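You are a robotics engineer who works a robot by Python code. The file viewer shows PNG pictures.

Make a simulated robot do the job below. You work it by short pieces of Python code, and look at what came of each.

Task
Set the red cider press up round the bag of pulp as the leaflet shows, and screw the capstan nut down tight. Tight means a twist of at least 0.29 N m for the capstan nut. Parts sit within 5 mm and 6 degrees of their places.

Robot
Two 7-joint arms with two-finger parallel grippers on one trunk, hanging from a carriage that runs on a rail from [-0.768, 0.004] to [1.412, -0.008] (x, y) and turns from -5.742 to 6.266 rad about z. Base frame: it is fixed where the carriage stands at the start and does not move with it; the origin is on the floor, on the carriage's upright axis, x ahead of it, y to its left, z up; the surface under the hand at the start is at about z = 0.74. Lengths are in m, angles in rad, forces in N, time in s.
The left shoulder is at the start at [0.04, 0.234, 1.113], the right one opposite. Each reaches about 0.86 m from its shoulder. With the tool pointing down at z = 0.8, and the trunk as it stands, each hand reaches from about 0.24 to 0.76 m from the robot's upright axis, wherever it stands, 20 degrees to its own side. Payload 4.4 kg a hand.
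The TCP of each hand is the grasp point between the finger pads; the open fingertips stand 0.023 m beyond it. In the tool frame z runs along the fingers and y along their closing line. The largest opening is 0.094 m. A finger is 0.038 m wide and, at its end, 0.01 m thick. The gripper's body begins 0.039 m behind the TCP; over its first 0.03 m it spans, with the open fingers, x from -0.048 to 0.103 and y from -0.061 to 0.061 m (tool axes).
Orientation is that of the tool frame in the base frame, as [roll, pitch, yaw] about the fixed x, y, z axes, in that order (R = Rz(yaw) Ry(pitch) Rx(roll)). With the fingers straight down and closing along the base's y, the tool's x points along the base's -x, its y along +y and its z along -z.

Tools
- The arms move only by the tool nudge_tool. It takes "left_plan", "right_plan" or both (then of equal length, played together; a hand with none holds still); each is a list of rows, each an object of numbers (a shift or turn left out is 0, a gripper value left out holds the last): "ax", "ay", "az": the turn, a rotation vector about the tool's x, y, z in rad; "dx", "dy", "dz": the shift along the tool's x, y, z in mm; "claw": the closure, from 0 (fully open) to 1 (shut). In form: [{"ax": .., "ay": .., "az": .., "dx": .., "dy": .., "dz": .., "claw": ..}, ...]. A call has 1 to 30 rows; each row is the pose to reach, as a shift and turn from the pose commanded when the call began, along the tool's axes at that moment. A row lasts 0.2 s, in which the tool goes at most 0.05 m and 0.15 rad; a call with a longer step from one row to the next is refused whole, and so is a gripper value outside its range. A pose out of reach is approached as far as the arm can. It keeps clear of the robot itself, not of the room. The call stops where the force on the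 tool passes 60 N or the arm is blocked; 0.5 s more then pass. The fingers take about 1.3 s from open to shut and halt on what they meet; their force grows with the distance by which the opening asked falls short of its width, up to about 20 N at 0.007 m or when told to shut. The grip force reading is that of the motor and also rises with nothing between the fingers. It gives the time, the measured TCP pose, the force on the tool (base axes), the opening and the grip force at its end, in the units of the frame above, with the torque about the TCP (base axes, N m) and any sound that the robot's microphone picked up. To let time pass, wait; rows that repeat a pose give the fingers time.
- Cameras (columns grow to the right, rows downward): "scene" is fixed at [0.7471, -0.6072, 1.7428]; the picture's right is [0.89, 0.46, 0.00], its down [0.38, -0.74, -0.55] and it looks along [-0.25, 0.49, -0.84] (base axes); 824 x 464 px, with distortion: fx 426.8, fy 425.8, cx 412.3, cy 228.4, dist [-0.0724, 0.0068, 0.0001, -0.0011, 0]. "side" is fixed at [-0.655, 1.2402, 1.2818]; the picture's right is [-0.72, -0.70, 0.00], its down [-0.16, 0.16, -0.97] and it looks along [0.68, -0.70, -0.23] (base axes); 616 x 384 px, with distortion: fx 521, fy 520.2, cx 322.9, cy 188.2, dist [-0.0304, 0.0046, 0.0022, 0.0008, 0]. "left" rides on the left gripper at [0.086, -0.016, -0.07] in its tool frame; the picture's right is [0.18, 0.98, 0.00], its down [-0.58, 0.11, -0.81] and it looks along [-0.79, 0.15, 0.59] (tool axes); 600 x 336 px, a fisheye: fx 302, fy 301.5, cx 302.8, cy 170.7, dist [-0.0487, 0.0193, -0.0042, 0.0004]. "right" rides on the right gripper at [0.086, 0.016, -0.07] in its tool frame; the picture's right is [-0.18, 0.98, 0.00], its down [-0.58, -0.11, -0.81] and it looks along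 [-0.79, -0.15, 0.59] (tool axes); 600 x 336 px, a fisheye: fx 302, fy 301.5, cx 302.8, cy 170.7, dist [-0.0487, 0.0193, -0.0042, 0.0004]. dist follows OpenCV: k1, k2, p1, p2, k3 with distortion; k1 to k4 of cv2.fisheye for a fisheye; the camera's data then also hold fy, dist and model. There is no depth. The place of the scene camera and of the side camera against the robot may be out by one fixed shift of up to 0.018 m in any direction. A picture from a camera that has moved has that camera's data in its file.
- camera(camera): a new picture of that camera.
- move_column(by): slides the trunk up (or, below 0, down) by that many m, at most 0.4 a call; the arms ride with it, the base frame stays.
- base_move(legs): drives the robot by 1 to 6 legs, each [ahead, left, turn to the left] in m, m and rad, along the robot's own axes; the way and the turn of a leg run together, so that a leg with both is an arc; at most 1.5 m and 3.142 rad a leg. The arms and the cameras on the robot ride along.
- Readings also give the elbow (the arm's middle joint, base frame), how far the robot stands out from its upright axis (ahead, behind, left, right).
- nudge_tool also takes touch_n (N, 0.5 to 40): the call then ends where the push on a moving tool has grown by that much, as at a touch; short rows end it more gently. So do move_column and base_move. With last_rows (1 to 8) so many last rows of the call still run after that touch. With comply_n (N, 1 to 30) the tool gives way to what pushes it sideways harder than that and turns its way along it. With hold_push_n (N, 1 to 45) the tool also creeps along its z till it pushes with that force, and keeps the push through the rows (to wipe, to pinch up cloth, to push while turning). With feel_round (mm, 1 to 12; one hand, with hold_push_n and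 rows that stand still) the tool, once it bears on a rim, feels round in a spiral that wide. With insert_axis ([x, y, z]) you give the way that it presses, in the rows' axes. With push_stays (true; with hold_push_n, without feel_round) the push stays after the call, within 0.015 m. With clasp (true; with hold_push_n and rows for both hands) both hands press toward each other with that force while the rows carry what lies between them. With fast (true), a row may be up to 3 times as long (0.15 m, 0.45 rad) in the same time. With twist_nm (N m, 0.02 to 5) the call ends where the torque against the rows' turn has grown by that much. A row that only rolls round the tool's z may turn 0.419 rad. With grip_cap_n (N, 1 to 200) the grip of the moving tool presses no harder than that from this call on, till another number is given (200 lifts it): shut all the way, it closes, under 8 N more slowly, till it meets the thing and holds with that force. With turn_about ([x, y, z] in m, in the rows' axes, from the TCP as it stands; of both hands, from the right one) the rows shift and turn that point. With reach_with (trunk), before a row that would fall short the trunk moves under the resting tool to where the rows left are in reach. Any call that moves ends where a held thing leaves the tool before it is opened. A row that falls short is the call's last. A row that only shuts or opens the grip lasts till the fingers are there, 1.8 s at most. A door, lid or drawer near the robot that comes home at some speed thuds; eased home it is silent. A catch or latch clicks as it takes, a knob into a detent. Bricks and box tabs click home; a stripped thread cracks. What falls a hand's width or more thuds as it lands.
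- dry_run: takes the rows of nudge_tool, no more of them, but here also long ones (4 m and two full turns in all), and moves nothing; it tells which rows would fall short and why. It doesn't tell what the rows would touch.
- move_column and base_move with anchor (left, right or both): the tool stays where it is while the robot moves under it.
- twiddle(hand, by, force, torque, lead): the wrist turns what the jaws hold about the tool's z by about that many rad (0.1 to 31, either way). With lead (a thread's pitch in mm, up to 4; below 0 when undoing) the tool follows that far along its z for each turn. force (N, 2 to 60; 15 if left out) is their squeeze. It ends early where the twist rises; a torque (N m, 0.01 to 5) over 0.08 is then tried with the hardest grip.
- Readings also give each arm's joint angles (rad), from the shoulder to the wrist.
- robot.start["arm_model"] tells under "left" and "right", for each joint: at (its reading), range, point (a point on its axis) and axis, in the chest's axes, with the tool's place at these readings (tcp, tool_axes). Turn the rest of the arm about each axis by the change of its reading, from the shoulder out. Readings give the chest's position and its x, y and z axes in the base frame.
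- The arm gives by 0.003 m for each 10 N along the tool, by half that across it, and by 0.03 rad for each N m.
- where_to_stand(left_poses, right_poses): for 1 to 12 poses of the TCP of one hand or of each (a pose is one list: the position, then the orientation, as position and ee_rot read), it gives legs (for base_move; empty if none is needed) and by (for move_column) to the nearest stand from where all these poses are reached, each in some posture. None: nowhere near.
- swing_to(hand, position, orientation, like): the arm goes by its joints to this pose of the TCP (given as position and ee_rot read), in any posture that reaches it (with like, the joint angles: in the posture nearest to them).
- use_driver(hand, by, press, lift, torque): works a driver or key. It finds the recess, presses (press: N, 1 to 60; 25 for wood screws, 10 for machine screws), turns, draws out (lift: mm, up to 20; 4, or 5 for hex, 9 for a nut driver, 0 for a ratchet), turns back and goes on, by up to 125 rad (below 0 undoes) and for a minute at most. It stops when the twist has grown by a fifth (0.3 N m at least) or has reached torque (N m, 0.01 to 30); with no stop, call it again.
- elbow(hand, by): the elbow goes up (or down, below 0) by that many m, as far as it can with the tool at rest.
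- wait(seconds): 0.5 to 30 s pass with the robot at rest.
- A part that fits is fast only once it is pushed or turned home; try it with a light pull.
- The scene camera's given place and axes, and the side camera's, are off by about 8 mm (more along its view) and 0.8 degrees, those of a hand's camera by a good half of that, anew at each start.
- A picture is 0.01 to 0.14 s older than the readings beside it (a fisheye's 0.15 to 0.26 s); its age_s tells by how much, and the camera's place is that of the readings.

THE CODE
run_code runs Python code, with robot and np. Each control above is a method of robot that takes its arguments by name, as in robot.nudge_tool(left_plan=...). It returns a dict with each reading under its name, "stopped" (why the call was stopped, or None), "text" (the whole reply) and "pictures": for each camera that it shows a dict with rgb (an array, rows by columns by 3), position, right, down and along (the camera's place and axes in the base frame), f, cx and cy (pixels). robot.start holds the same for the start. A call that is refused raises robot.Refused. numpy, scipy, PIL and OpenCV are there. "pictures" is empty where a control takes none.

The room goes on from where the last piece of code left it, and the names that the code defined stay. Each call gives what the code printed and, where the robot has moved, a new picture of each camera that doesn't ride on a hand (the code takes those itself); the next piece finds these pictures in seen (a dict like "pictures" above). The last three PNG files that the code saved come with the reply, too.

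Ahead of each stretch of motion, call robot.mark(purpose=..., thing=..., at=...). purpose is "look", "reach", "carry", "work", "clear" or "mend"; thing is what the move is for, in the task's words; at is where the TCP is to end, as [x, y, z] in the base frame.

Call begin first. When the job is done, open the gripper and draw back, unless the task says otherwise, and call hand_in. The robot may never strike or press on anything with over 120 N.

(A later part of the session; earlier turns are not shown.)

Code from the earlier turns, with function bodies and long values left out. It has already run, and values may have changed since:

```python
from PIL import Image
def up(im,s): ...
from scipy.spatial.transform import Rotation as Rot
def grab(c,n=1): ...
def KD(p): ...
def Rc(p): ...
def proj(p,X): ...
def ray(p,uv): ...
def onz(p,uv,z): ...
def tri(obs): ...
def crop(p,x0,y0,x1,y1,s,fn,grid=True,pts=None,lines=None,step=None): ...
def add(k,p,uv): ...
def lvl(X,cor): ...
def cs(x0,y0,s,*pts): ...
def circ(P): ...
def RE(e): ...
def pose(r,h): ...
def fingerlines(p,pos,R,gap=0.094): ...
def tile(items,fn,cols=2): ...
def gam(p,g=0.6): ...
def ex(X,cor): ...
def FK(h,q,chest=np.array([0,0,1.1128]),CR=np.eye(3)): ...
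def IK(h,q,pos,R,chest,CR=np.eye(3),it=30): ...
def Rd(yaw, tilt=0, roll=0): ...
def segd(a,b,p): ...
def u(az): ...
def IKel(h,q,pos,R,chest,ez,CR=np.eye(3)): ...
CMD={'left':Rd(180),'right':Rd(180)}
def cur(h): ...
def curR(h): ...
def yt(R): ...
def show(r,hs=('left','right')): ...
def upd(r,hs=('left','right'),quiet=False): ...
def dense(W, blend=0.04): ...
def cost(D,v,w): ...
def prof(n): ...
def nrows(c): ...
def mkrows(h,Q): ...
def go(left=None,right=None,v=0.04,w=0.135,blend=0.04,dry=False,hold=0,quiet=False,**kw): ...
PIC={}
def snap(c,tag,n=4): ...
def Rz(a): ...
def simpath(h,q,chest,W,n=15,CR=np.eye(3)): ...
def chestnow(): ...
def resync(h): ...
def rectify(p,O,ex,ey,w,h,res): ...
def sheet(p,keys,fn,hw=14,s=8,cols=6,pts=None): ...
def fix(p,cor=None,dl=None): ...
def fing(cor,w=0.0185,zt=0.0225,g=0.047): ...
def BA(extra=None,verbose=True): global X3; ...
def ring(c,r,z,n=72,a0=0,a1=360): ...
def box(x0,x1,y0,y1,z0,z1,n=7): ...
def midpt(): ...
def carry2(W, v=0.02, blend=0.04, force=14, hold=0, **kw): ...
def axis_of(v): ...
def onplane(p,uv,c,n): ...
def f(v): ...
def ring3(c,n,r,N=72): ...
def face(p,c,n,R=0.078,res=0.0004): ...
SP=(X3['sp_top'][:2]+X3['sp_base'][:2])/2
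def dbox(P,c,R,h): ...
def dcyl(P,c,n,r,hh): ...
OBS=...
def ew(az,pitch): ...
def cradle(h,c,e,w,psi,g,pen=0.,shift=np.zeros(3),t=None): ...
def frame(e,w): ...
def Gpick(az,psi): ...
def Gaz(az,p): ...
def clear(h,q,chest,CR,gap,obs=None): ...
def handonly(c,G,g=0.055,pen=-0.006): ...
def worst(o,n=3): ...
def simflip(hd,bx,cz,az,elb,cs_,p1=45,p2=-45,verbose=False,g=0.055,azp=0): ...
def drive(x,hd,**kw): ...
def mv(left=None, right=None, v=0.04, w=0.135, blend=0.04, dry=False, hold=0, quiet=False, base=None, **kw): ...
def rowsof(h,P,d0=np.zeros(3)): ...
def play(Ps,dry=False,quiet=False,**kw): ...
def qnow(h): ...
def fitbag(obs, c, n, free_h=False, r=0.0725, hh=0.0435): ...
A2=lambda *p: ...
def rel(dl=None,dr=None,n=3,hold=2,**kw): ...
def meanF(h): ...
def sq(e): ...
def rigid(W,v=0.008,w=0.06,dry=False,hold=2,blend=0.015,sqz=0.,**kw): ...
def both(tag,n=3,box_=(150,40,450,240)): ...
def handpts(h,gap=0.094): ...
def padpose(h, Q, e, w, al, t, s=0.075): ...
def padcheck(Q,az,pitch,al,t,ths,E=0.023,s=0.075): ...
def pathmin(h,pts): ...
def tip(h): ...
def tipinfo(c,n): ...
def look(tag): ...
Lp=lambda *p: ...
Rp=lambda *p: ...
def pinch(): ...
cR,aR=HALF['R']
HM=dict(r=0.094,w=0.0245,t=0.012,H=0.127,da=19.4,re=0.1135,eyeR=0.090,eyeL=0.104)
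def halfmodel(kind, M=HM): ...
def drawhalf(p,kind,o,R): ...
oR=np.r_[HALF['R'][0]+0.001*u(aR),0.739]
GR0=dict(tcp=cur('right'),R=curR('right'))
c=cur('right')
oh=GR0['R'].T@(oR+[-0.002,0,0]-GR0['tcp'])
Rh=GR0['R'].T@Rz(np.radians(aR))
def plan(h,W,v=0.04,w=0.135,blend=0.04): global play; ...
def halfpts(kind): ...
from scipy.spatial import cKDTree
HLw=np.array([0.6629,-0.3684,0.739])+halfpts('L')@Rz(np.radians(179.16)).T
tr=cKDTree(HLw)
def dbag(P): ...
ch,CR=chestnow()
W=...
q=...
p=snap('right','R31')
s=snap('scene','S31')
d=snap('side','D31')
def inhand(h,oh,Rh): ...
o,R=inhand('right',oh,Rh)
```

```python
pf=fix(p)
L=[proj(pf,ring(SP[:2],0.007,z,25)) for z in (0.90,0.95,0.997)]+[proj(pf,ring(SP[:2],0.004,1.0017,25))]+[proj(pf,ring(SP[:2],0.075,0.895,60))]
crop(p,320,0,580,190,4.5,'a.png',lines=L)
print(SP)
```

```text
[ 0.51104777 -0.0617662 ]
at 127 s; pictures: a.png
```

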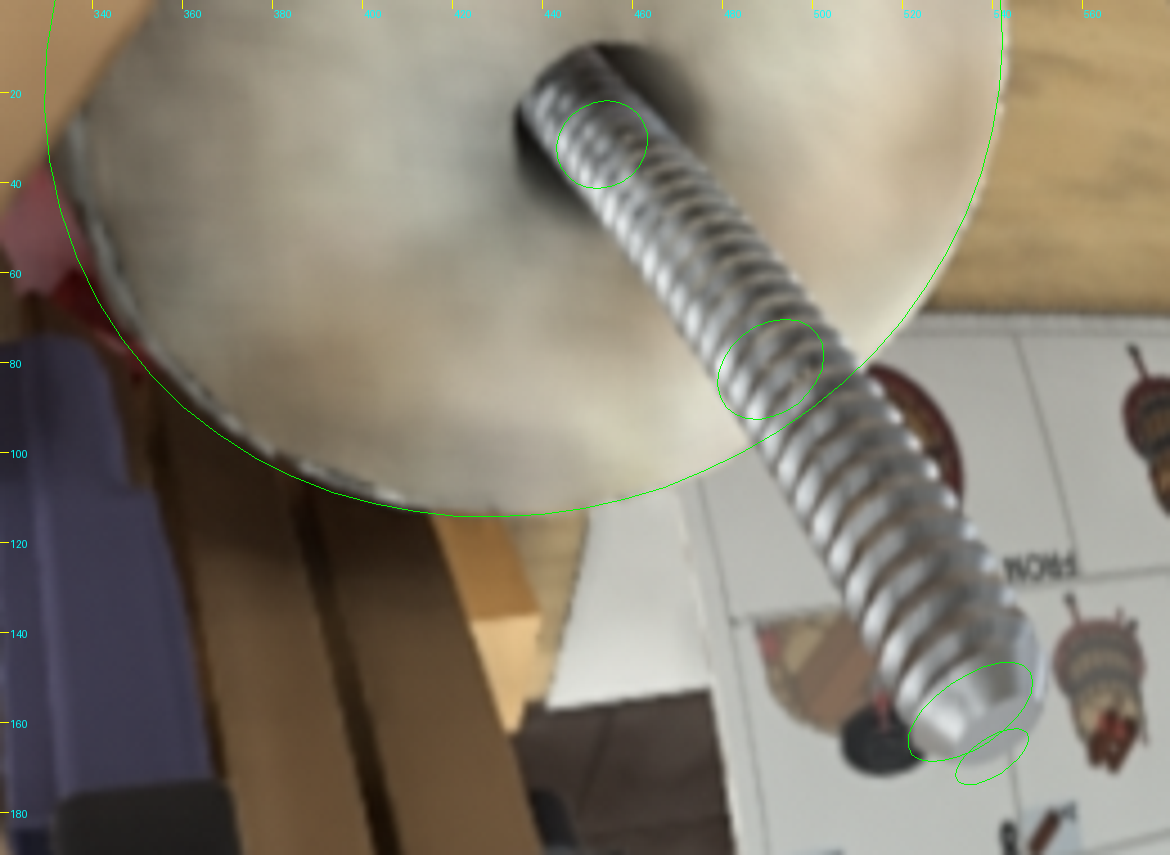

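```python
oh2=oh+np.array([-0.001,0,0])
def aim(h,oh,Rh,o_t,R_t):
    # returns TCP target and commanded rotation that bring the held thing to (o_t,R_t), allowing for the present command error
    Rm=R_t@Rh.T; return o_t-Rm@oh, Rm@curR(h).T@CMD[h]
Rt=Rz(-np.pi/2)
P,Rcmd=aim('right',oh2,Rh,np.array([SP[0],SP[1]-0.0005,0.827]),Rt)
print(P)
r=mv(right=[(P,Rcmd,None)],v=0.008,hold=2,touch_n=4)
o,R=inhand('right',oh2,Rh); print(o,Rot.from_matrix(R@Rt.T).as_rotvec(degrees=True))
p=snap('right','R32'); s=snap('scene','S32'); d=snap('side','D32')
crop(s,350,160,510,310,7,'b.png',lines=drawhalf(s,'R',o,R))
crop(d,280,110,420,250,7,'c.png',lines=drawhalf(d,'R',o,R))
```

```text
[ 0.50978346 -0.15285494  0.957694  ]
t 128.8 stopped: None
  right [0.5081, -0.1519, 0.9579] yaw/tilt/roll [179.22, 0.63, 0.32] F [-1.0, 0.4, -3.8] M [-0.14, 0.0, -0.01] gap 0.0202 grip 20.2 elbow [0.5499, -0.463, 1.2117] q [1.148, 0.892, -1.918, 2.389, 0.866, -1.337, 1.794]
   | left_mean force: [0.04, -0.06, -0.03]
   | right_mean force: [-0.03, -0.07, -5.12]
   | right joints allow a turn about the tool's z of: [1.396, -5.061]
[ 0.50994985 -0.06092751  0.82747981] [ 0.16785964 -0.28885354  0.04586009]
at 129 s; pictures: scene, side, b.png, c.png
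```

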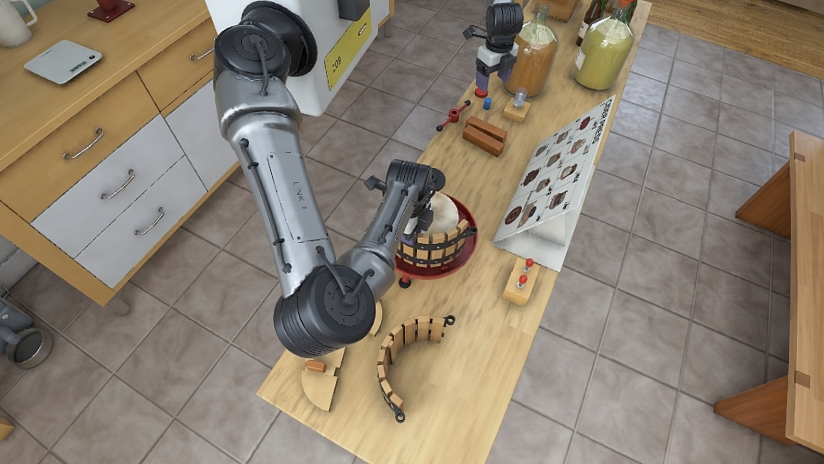

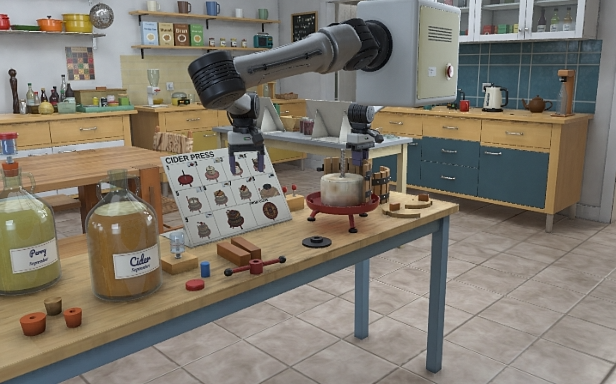

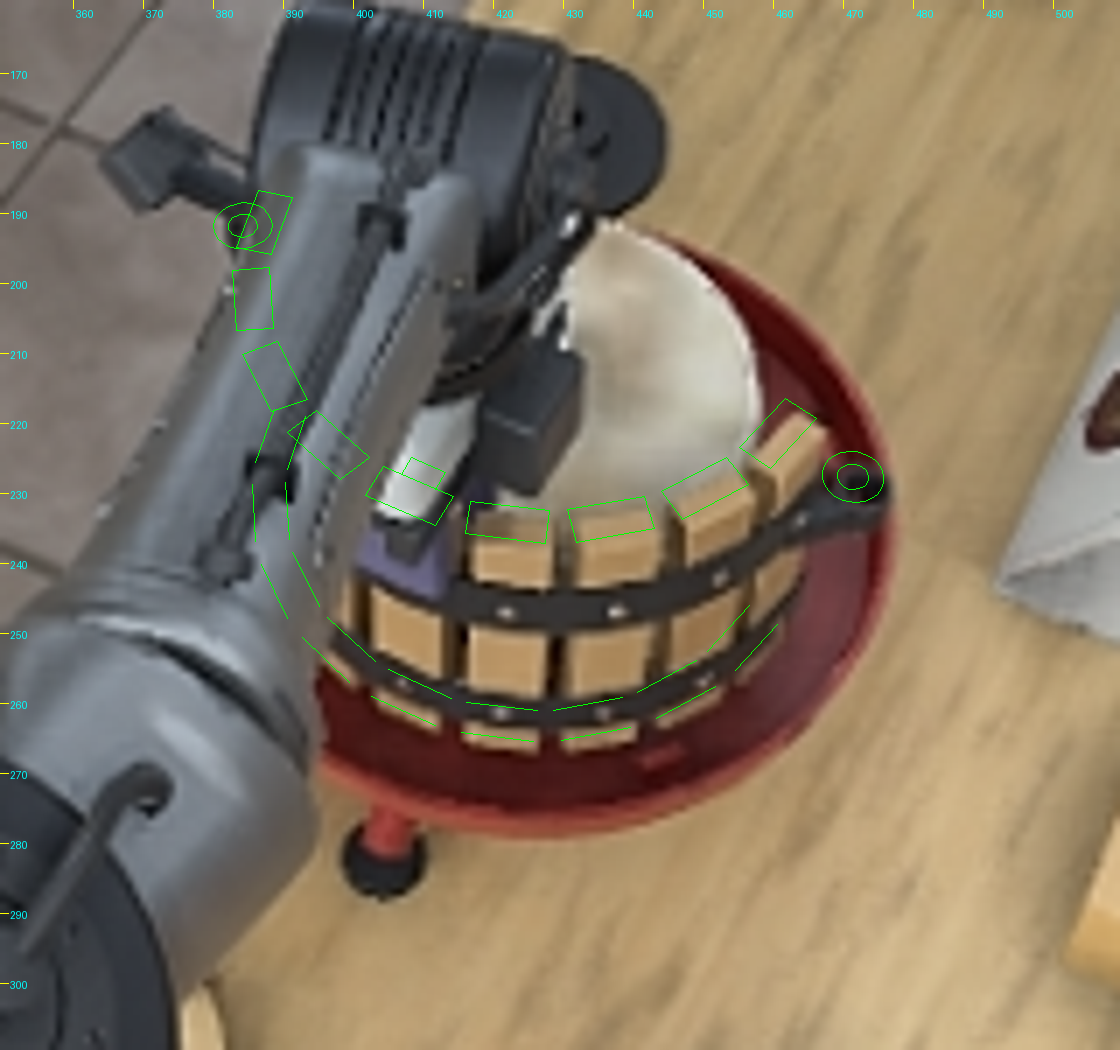

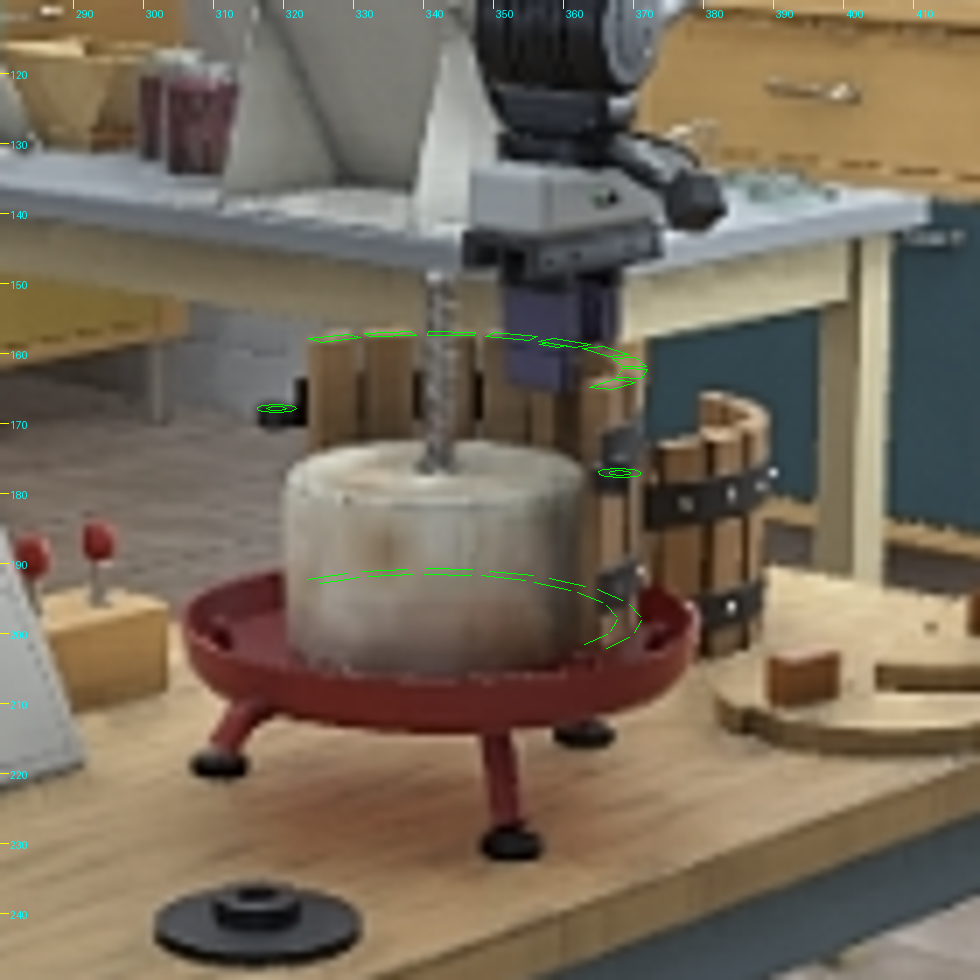

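```python
c=cur('right')
r=mv(right=[(c+[0.0002,-0.0006,-0.024],None,None)],v=0.004,touch_n=4)
o,R=inhand('right',oh2,Rh); print(o,Rot.from_matrix(R@Rt.T).as_rotvec(degrees=True))
p=snap('right','R33'); s=snap('scene','S33'); d=snap('side','D33')
crop(s,350,160,510,310,7,'b.png',lines=drawhalf(s,'R',o,R))
crop(d,280,110,420,250,7,'c.png',lines=drawhalf(d,'R',o,R))
```

```text
t 130.9 stopped: stopped in row 8 (right hand): the force on the tool changed by as much as was asked; the commanded pose now lies on the row's line, as far along as the tool got
  right [0.5081, -0.1525, 0.9407] yaw/tilt/roll [179.45, 0.34, 0.32] F [-0.7, 1.0, -3.8] M [-0.06, 0.13, 0.07] gap 0.0202 grip 20.0 elbow [0.543, -0.4609, 1.2036] q [1.114, 0.883, -1.925, 2.353, 0.836, -1.314, 1.78]
   | right joints allow a turn about the tool's z of: [1.396, -5.061]
   | stopped in row 8 (right hand): the force on the tool changed by as much as was asked; the commanded pose now lies on the row's line, as far along as the tool got
[ 0.50893387 -0.06151459  0.81027838] [ 0.17187207 -0.00205914  0.27461342]
at 131 s; pictures: scene, side, b.png, c.png
```

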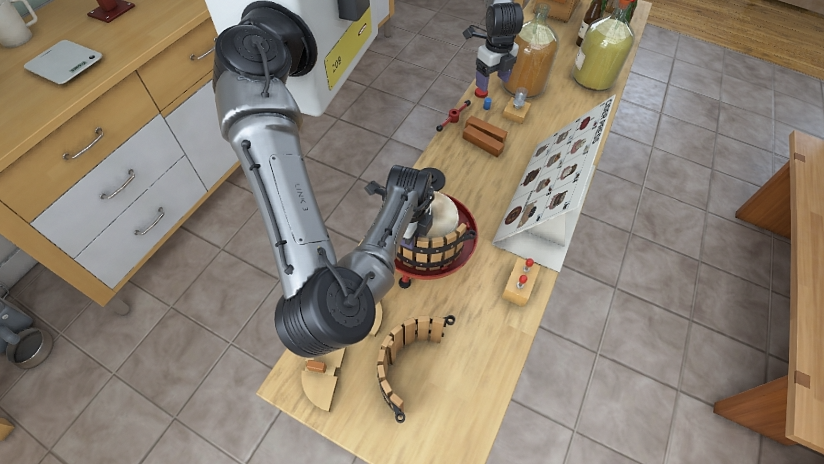

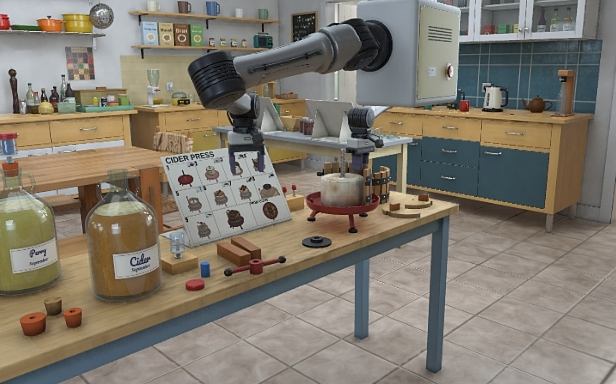

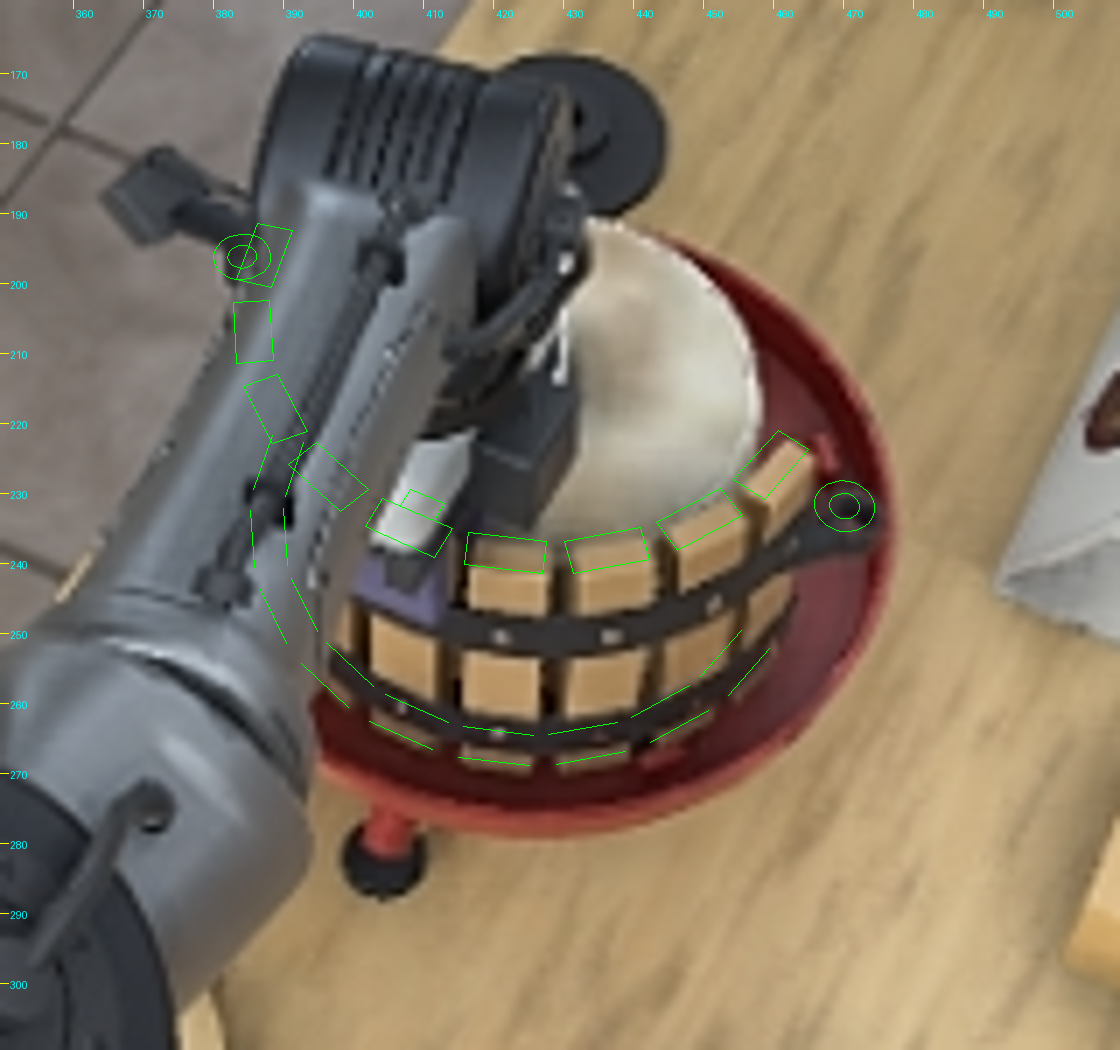

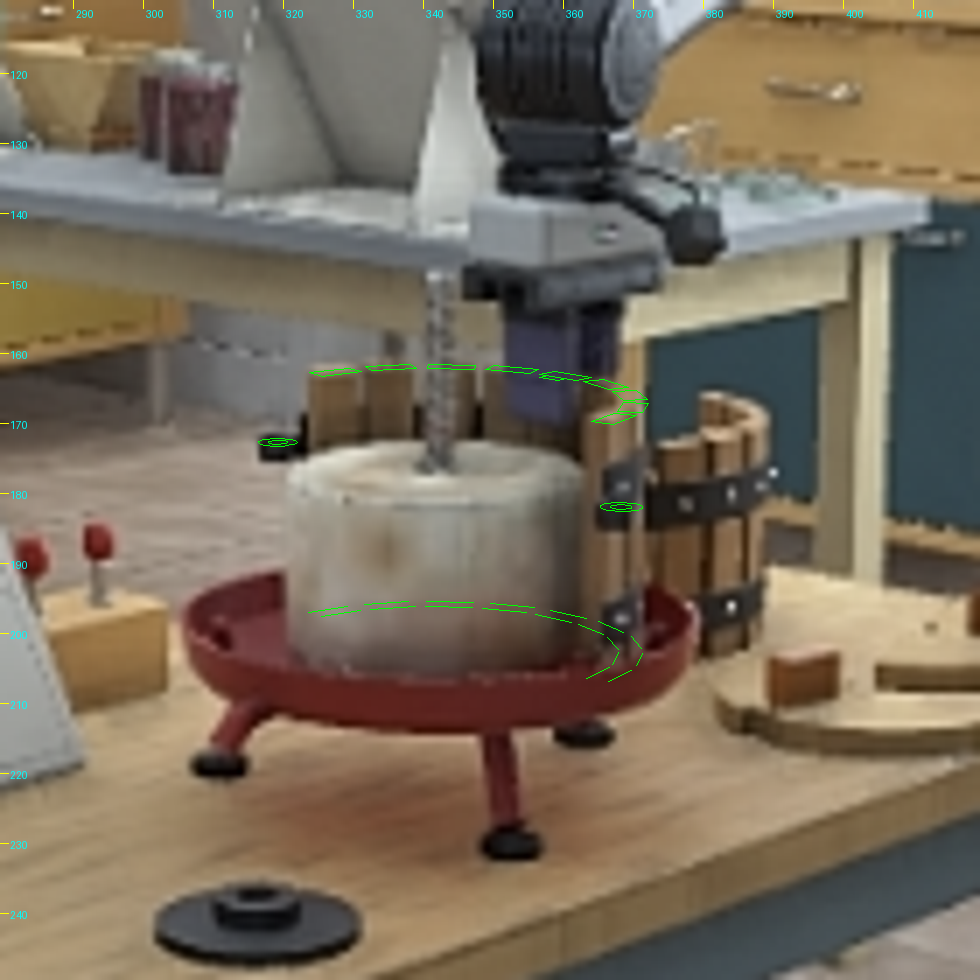

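```python
r=rel(dr=[0.0005,0,-0.0025],n=2,hold=3)
o,R=inhand('right',oh2,Rh); print(o,Rot.from_matrix(R@Rt.T).as_rotvec(degrees=True))
p=snap('right','R34')
Image.fromarray(np.r_[PIC['R32']['rgb'],p['rgb']]).resize((1200,1344),Image.BICUBIC).save('a.png')
```

```text
t 131.9 stopped: None
  right [0.508, -0.1522, 0.9407] yaw/tilt/roll [179.45, 0.34, 0.26] F [-1.9, -0.1, 0.3] M [-0.09, 0.1, 0.09] gap 0.0202 grip 20.2 elbow [0.5473, -0.4612, 1.2076] q [1.114, 0.88, -1.925, 2.353, 0.836, -1.318, 1.784]
   | left_mean force: [-0.27, 0.03, -0.1]
   | right_mean force: [-2.29, -0.1, -0.09]
   | right joints allow a turn about the tool's z of: [2.094, -5.061]
[ 0.50883316 -0.06134505  0.81018745] [ 0.11458138 -0.00137276  0.27426976]
at 132 s; pictures: scene, side, a.png
```

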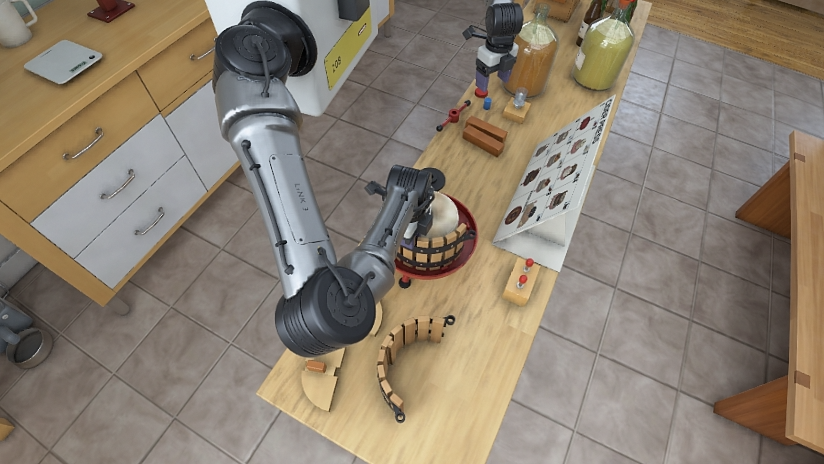

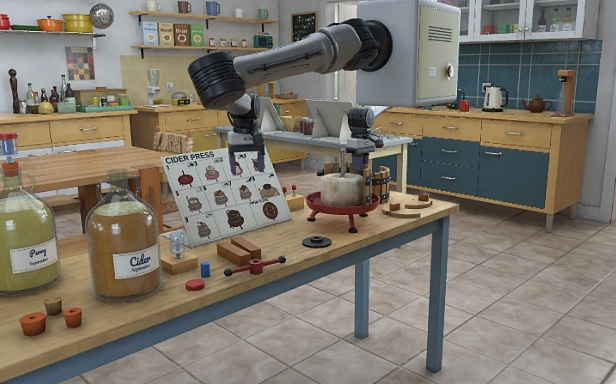

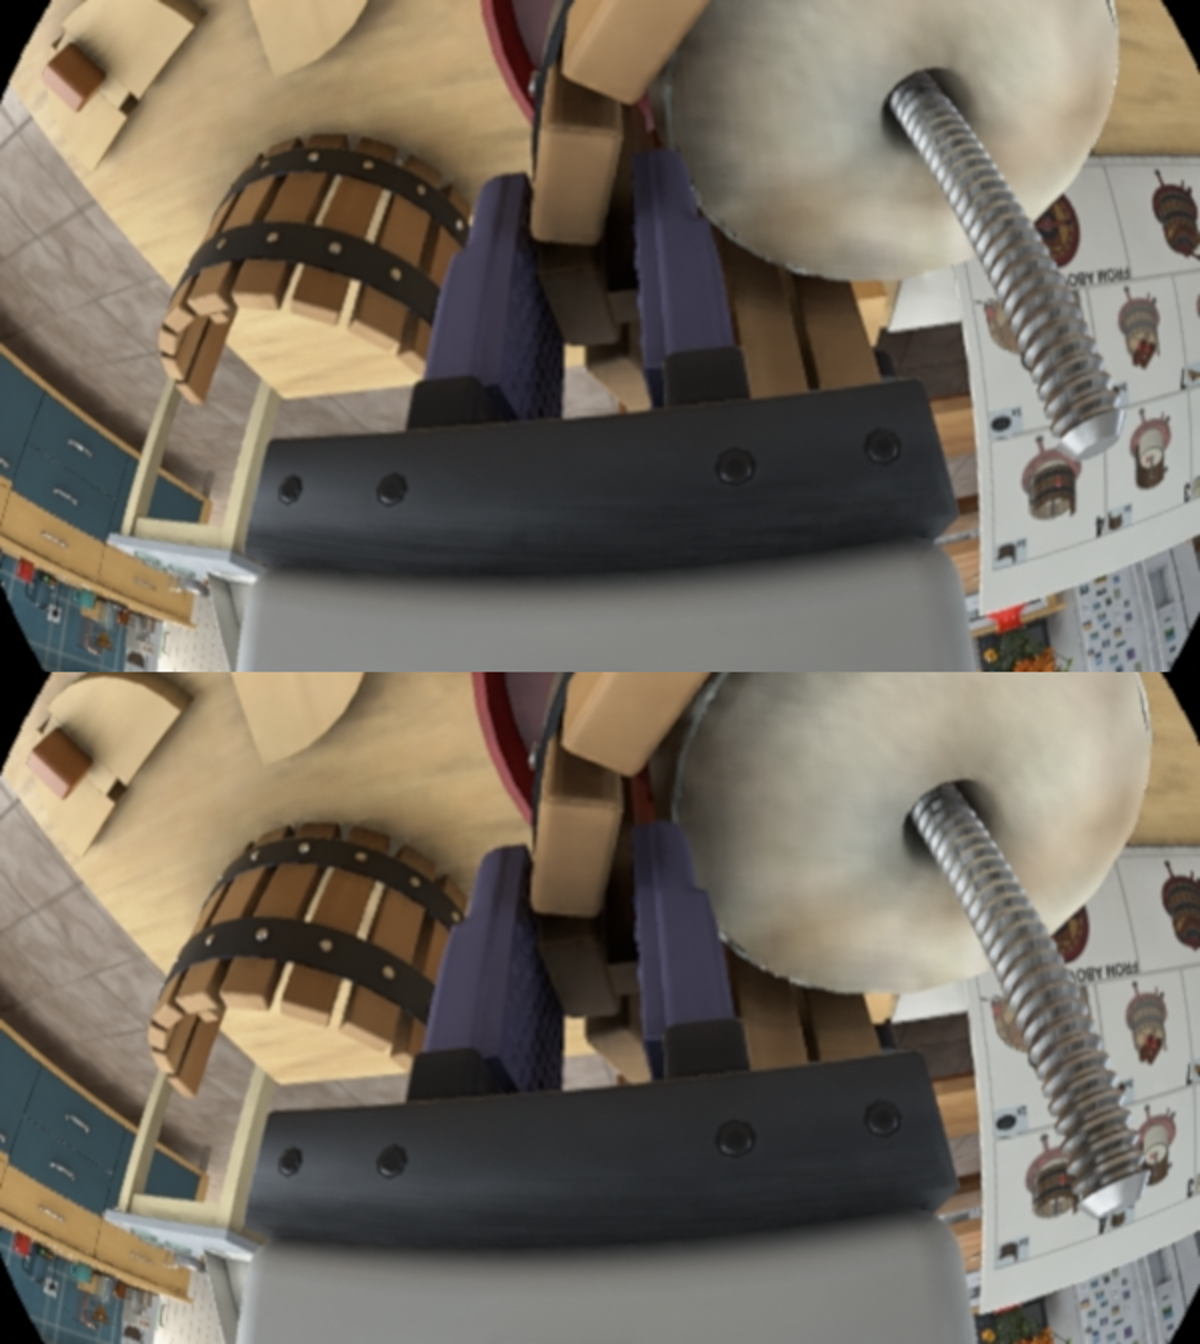

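```python
robot.mark(purpose="clear",thing="first basket half",at=[0.508,-0.155,0.99])
c=cur('right')
r=mv(right=[(c,None,0.58)],hold=2,quiet=True)
print(r['right_finger_gap'],r['right_ft_force'])
p=snap('right','R35')
aL=179.16; oL=np.array([0.6629,-0.3684,0.739]); gL=oL+np.r_[0.091*u(aL),0.131]
robot.mark(purpose="reach",thing="second basket half",at=[float(x) for x in gL])
c=cur('right')
W=[(c+[0,0,0.06],None,None),(gL+[0,0,0.11],Rd(aL+90-360),0.5),(gL+[0,0,0.055],None,0.5)]
r=mv(right=W,v=0.035,blend=0.03,hold=1)
p=snap('right','R36'); s=snap('scene','S36'); d=snap('side','D36')
crop(p,0,0,600,336,2,'a.png',lines=drawhalf(p,'L',oL,Rz(np.radians(aL))))
oRf=np.array([SP[0],SP[1],0.8095])
crop(s,350,160,510,310,7,'b.png',lines=drawhalf(s,'R',oRf,Rt))
crop(d,280,110,420,250,7,'c.png',lines=drawhalf(d,'R',oRf,Rt))
```

```text
0.0392 [0.4, -0.2, 0.7]
t 137.7 stopped: None
  right [0.5706, -0.368, 0.9197] yaw/tilt/roll [-91.44, 0.23, 0.32] F [-0.4, 0.0, 0.4] M [-0.01, -0.02, -0.01] gap 0.0463 grip 0.1 elbow [0.423, -0.5698, 1.2899] q [1.306, 1.379, -2.11, 2.089, 1.058, -0.929, -0.503]
   | right joints allow a turn about the tool's z of: [3.491, -2.443]
at 138 s; pictures: scene, side, a.png, b.png, c.png
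```

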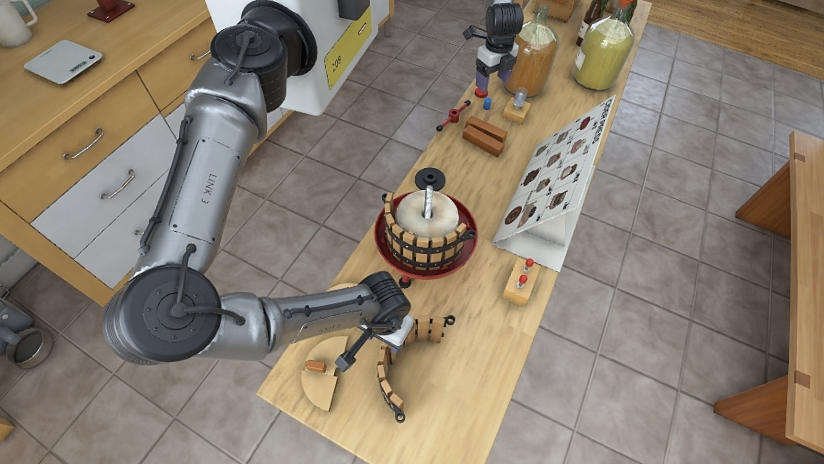

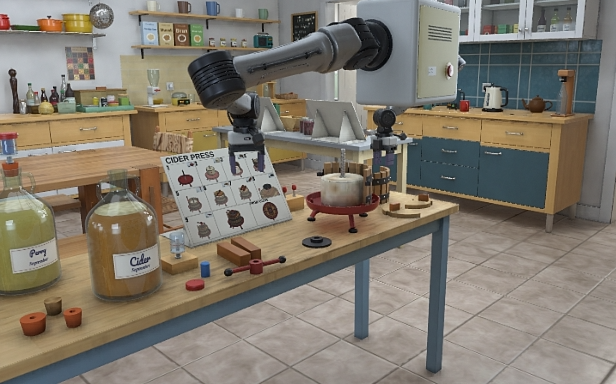

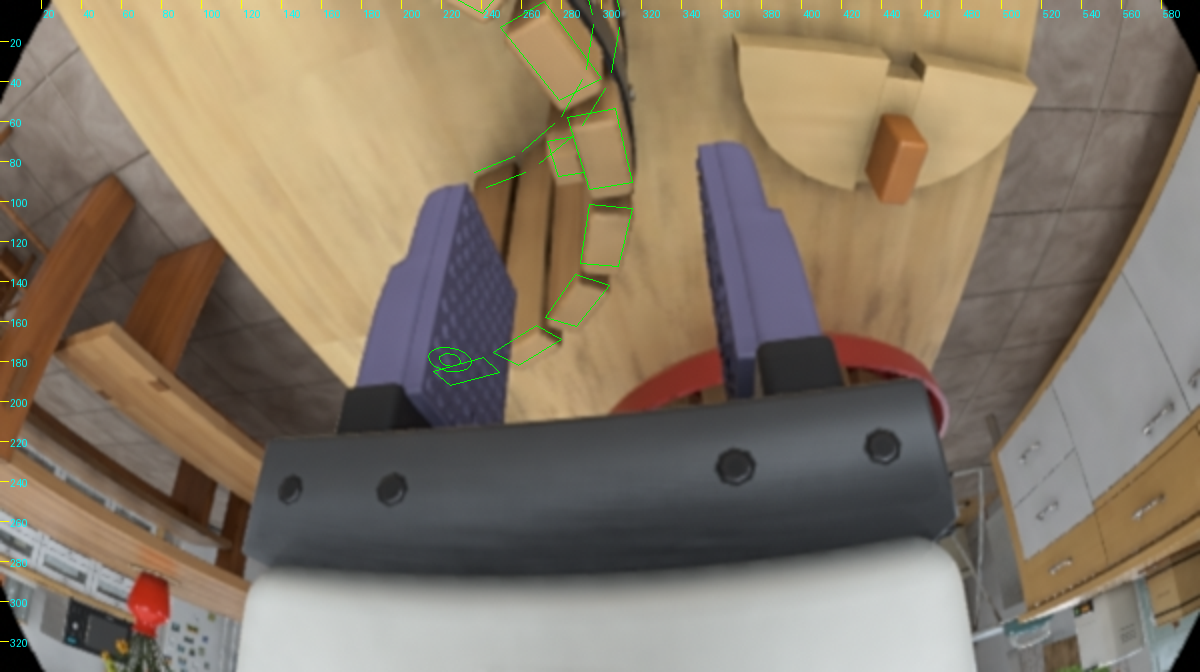

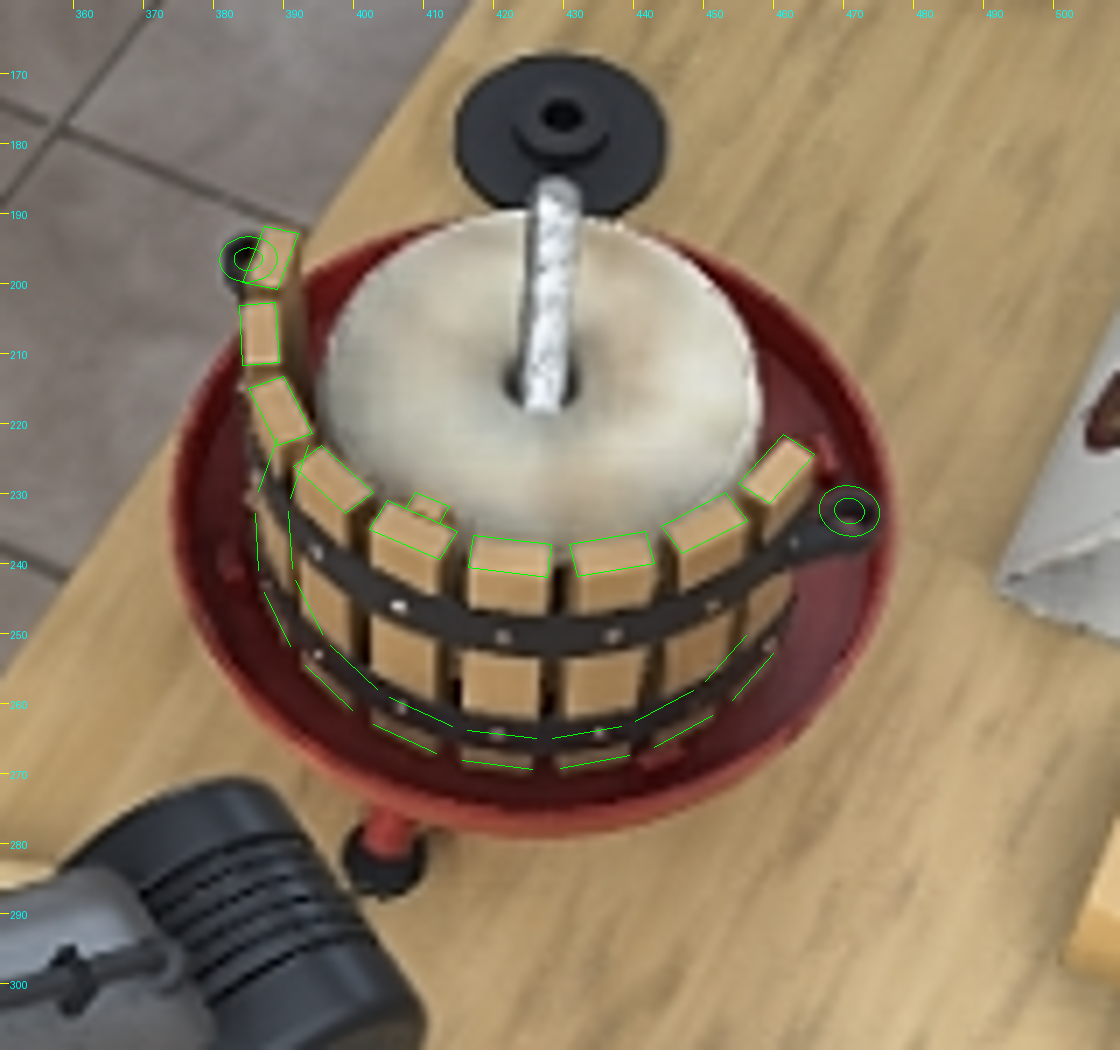

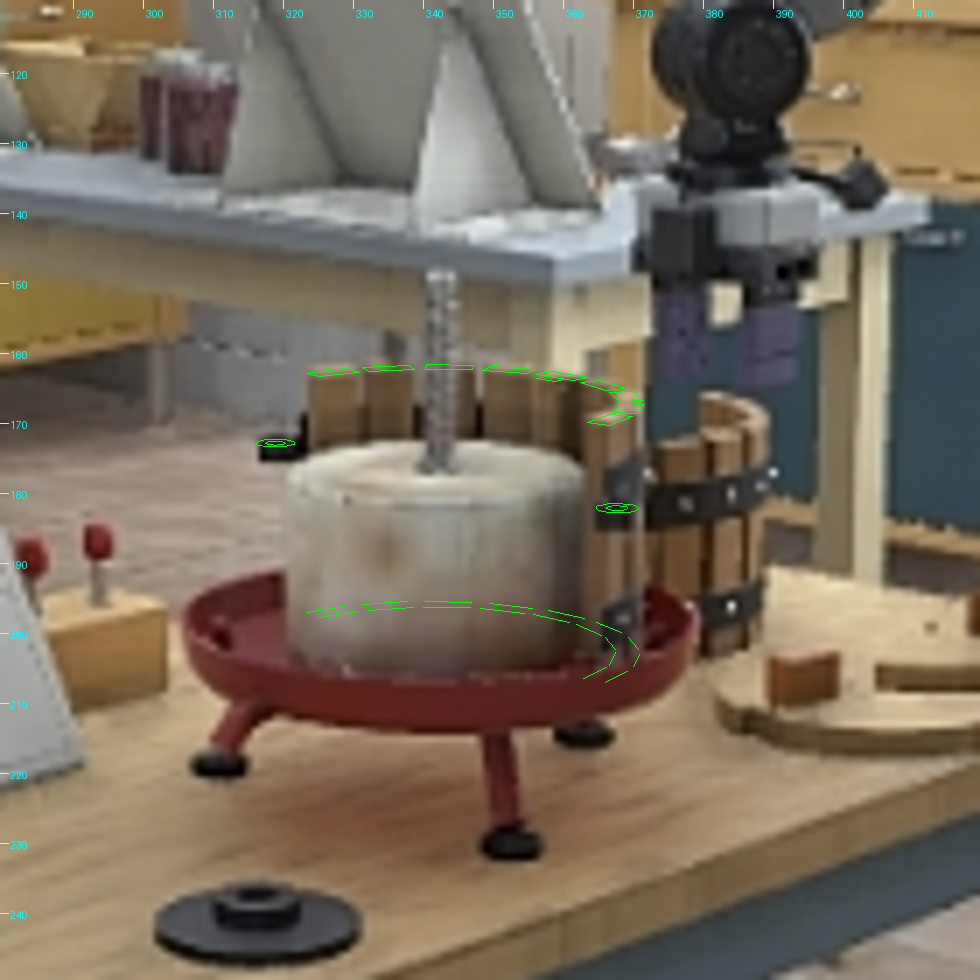

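```python
g=gL+np.array([0.0005,0.001,0.0])
r=mv(right=[(g,Rd(aL+90-360)@curR('right').T@CMD['right'],0.56)],v=0.02,hold=1)
p=snap('right','R37')
crop(p,100,0,500,250,3,'a.png',lines=drawhalf(p,'L',oL,Rz(np.radians(aL))))
print(g)
```

```text
t 139.0 stopped: None
  right [0.5709, -0.3626, 0.8733] yaw/tilt/roll [-90.81, -0.0, -0.26] F [-0.7, 0.9, 0.1] M [0.02, 0.01, 0.01] gap 0.0415 grip 0.0 elbow [0.4468, -0.5578, 1.267] q [1.203, 1.281, -2.124, 1.991, 0.972, -0.831, -0.428]
   | right joints allow a turn about the tool's z of: [3.491, -2.618]
[ 0.57240978 -0.36606592  0.87      ]
at 139 s; pictures: scene, side, a.png
```

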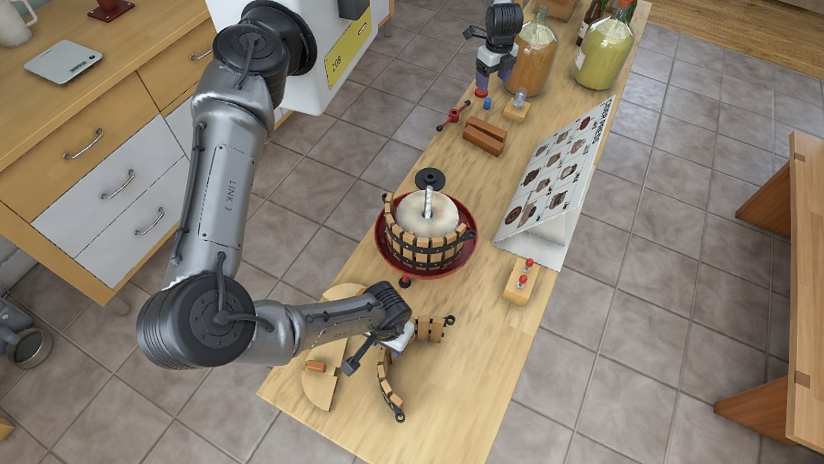

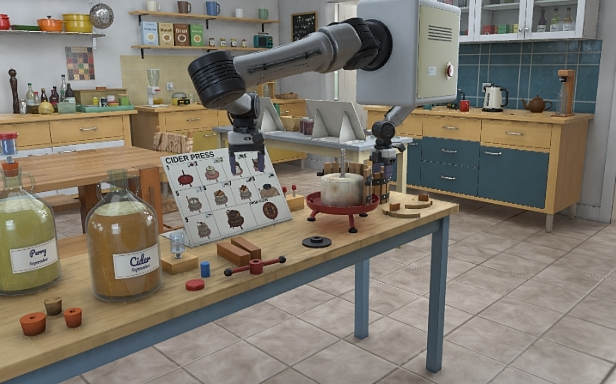

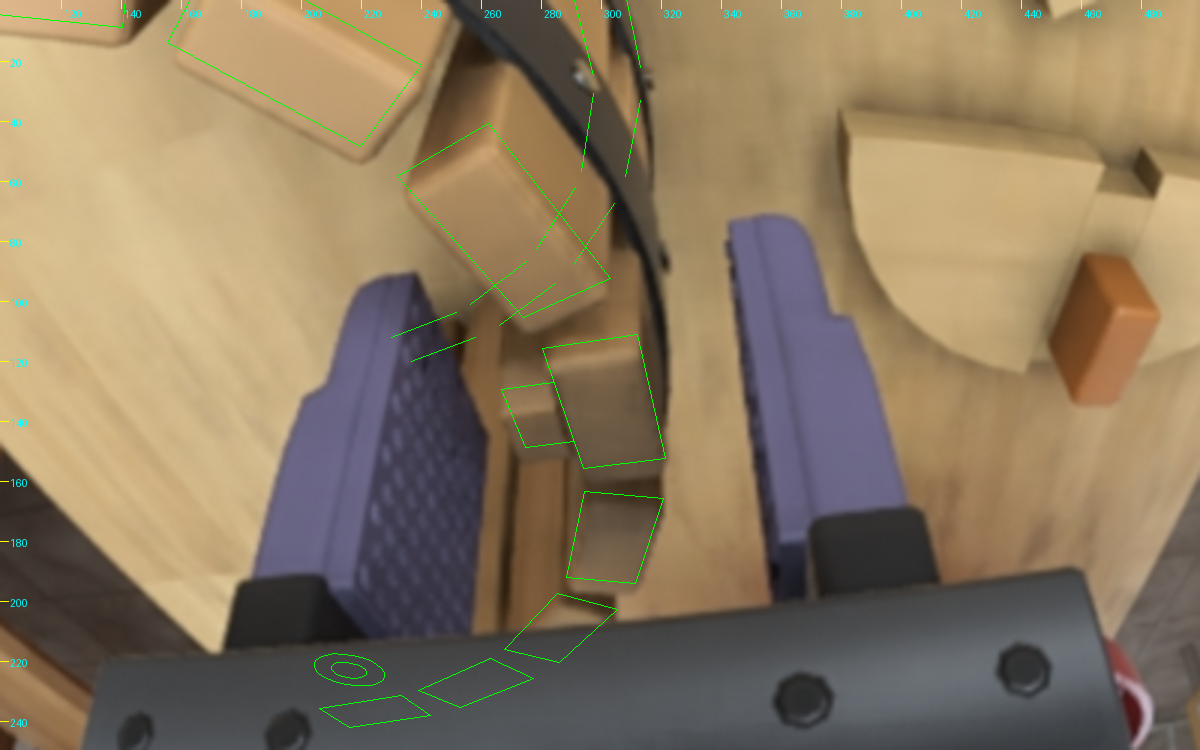

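```python
c=cur('right')
r=mv(right=[(np.array([0.572,-0.3655,0.8702]),None,0.62)],v=0.01,quiet=True)
print(cur('right'))
r=mv(right=[(cur('right'),None,1.0)],hold=4)
GL0=dict(tcp=cur('right'),R=curR('right'))
p=snap('right','R38')
crop(p,100,0,500,250,3,'a.png',lines=drawhalf(p,'L',oL,Rz(np.radians(aL))))
```

```text
[ 0.572  -0.3658  0.8707]
t 141.8 stopped: None
  right [0.5716, -0.3659, 0.8706] yaw/tilt/roll [-90.93, 0.0, -0.09] F [-1.6, -0.7, -0.1] M [-0.04, 0.08, 0.0] gap 0.0205 grip 19.7 elbow [0.4484, -0.5577, 1.2639] q [1.197, 1.278, -2.124, 1.972, 0.981, -0.819, -0.442]
   | left_mean force: [0.05, -0.27, 0.15]
   | right_mean force: [-0.38, -0.11, -0.16]
   | right joints allow a turn about the tool's z of: [3.491, -2.618]
at 142 s; pictures: scene, side, a.png
```

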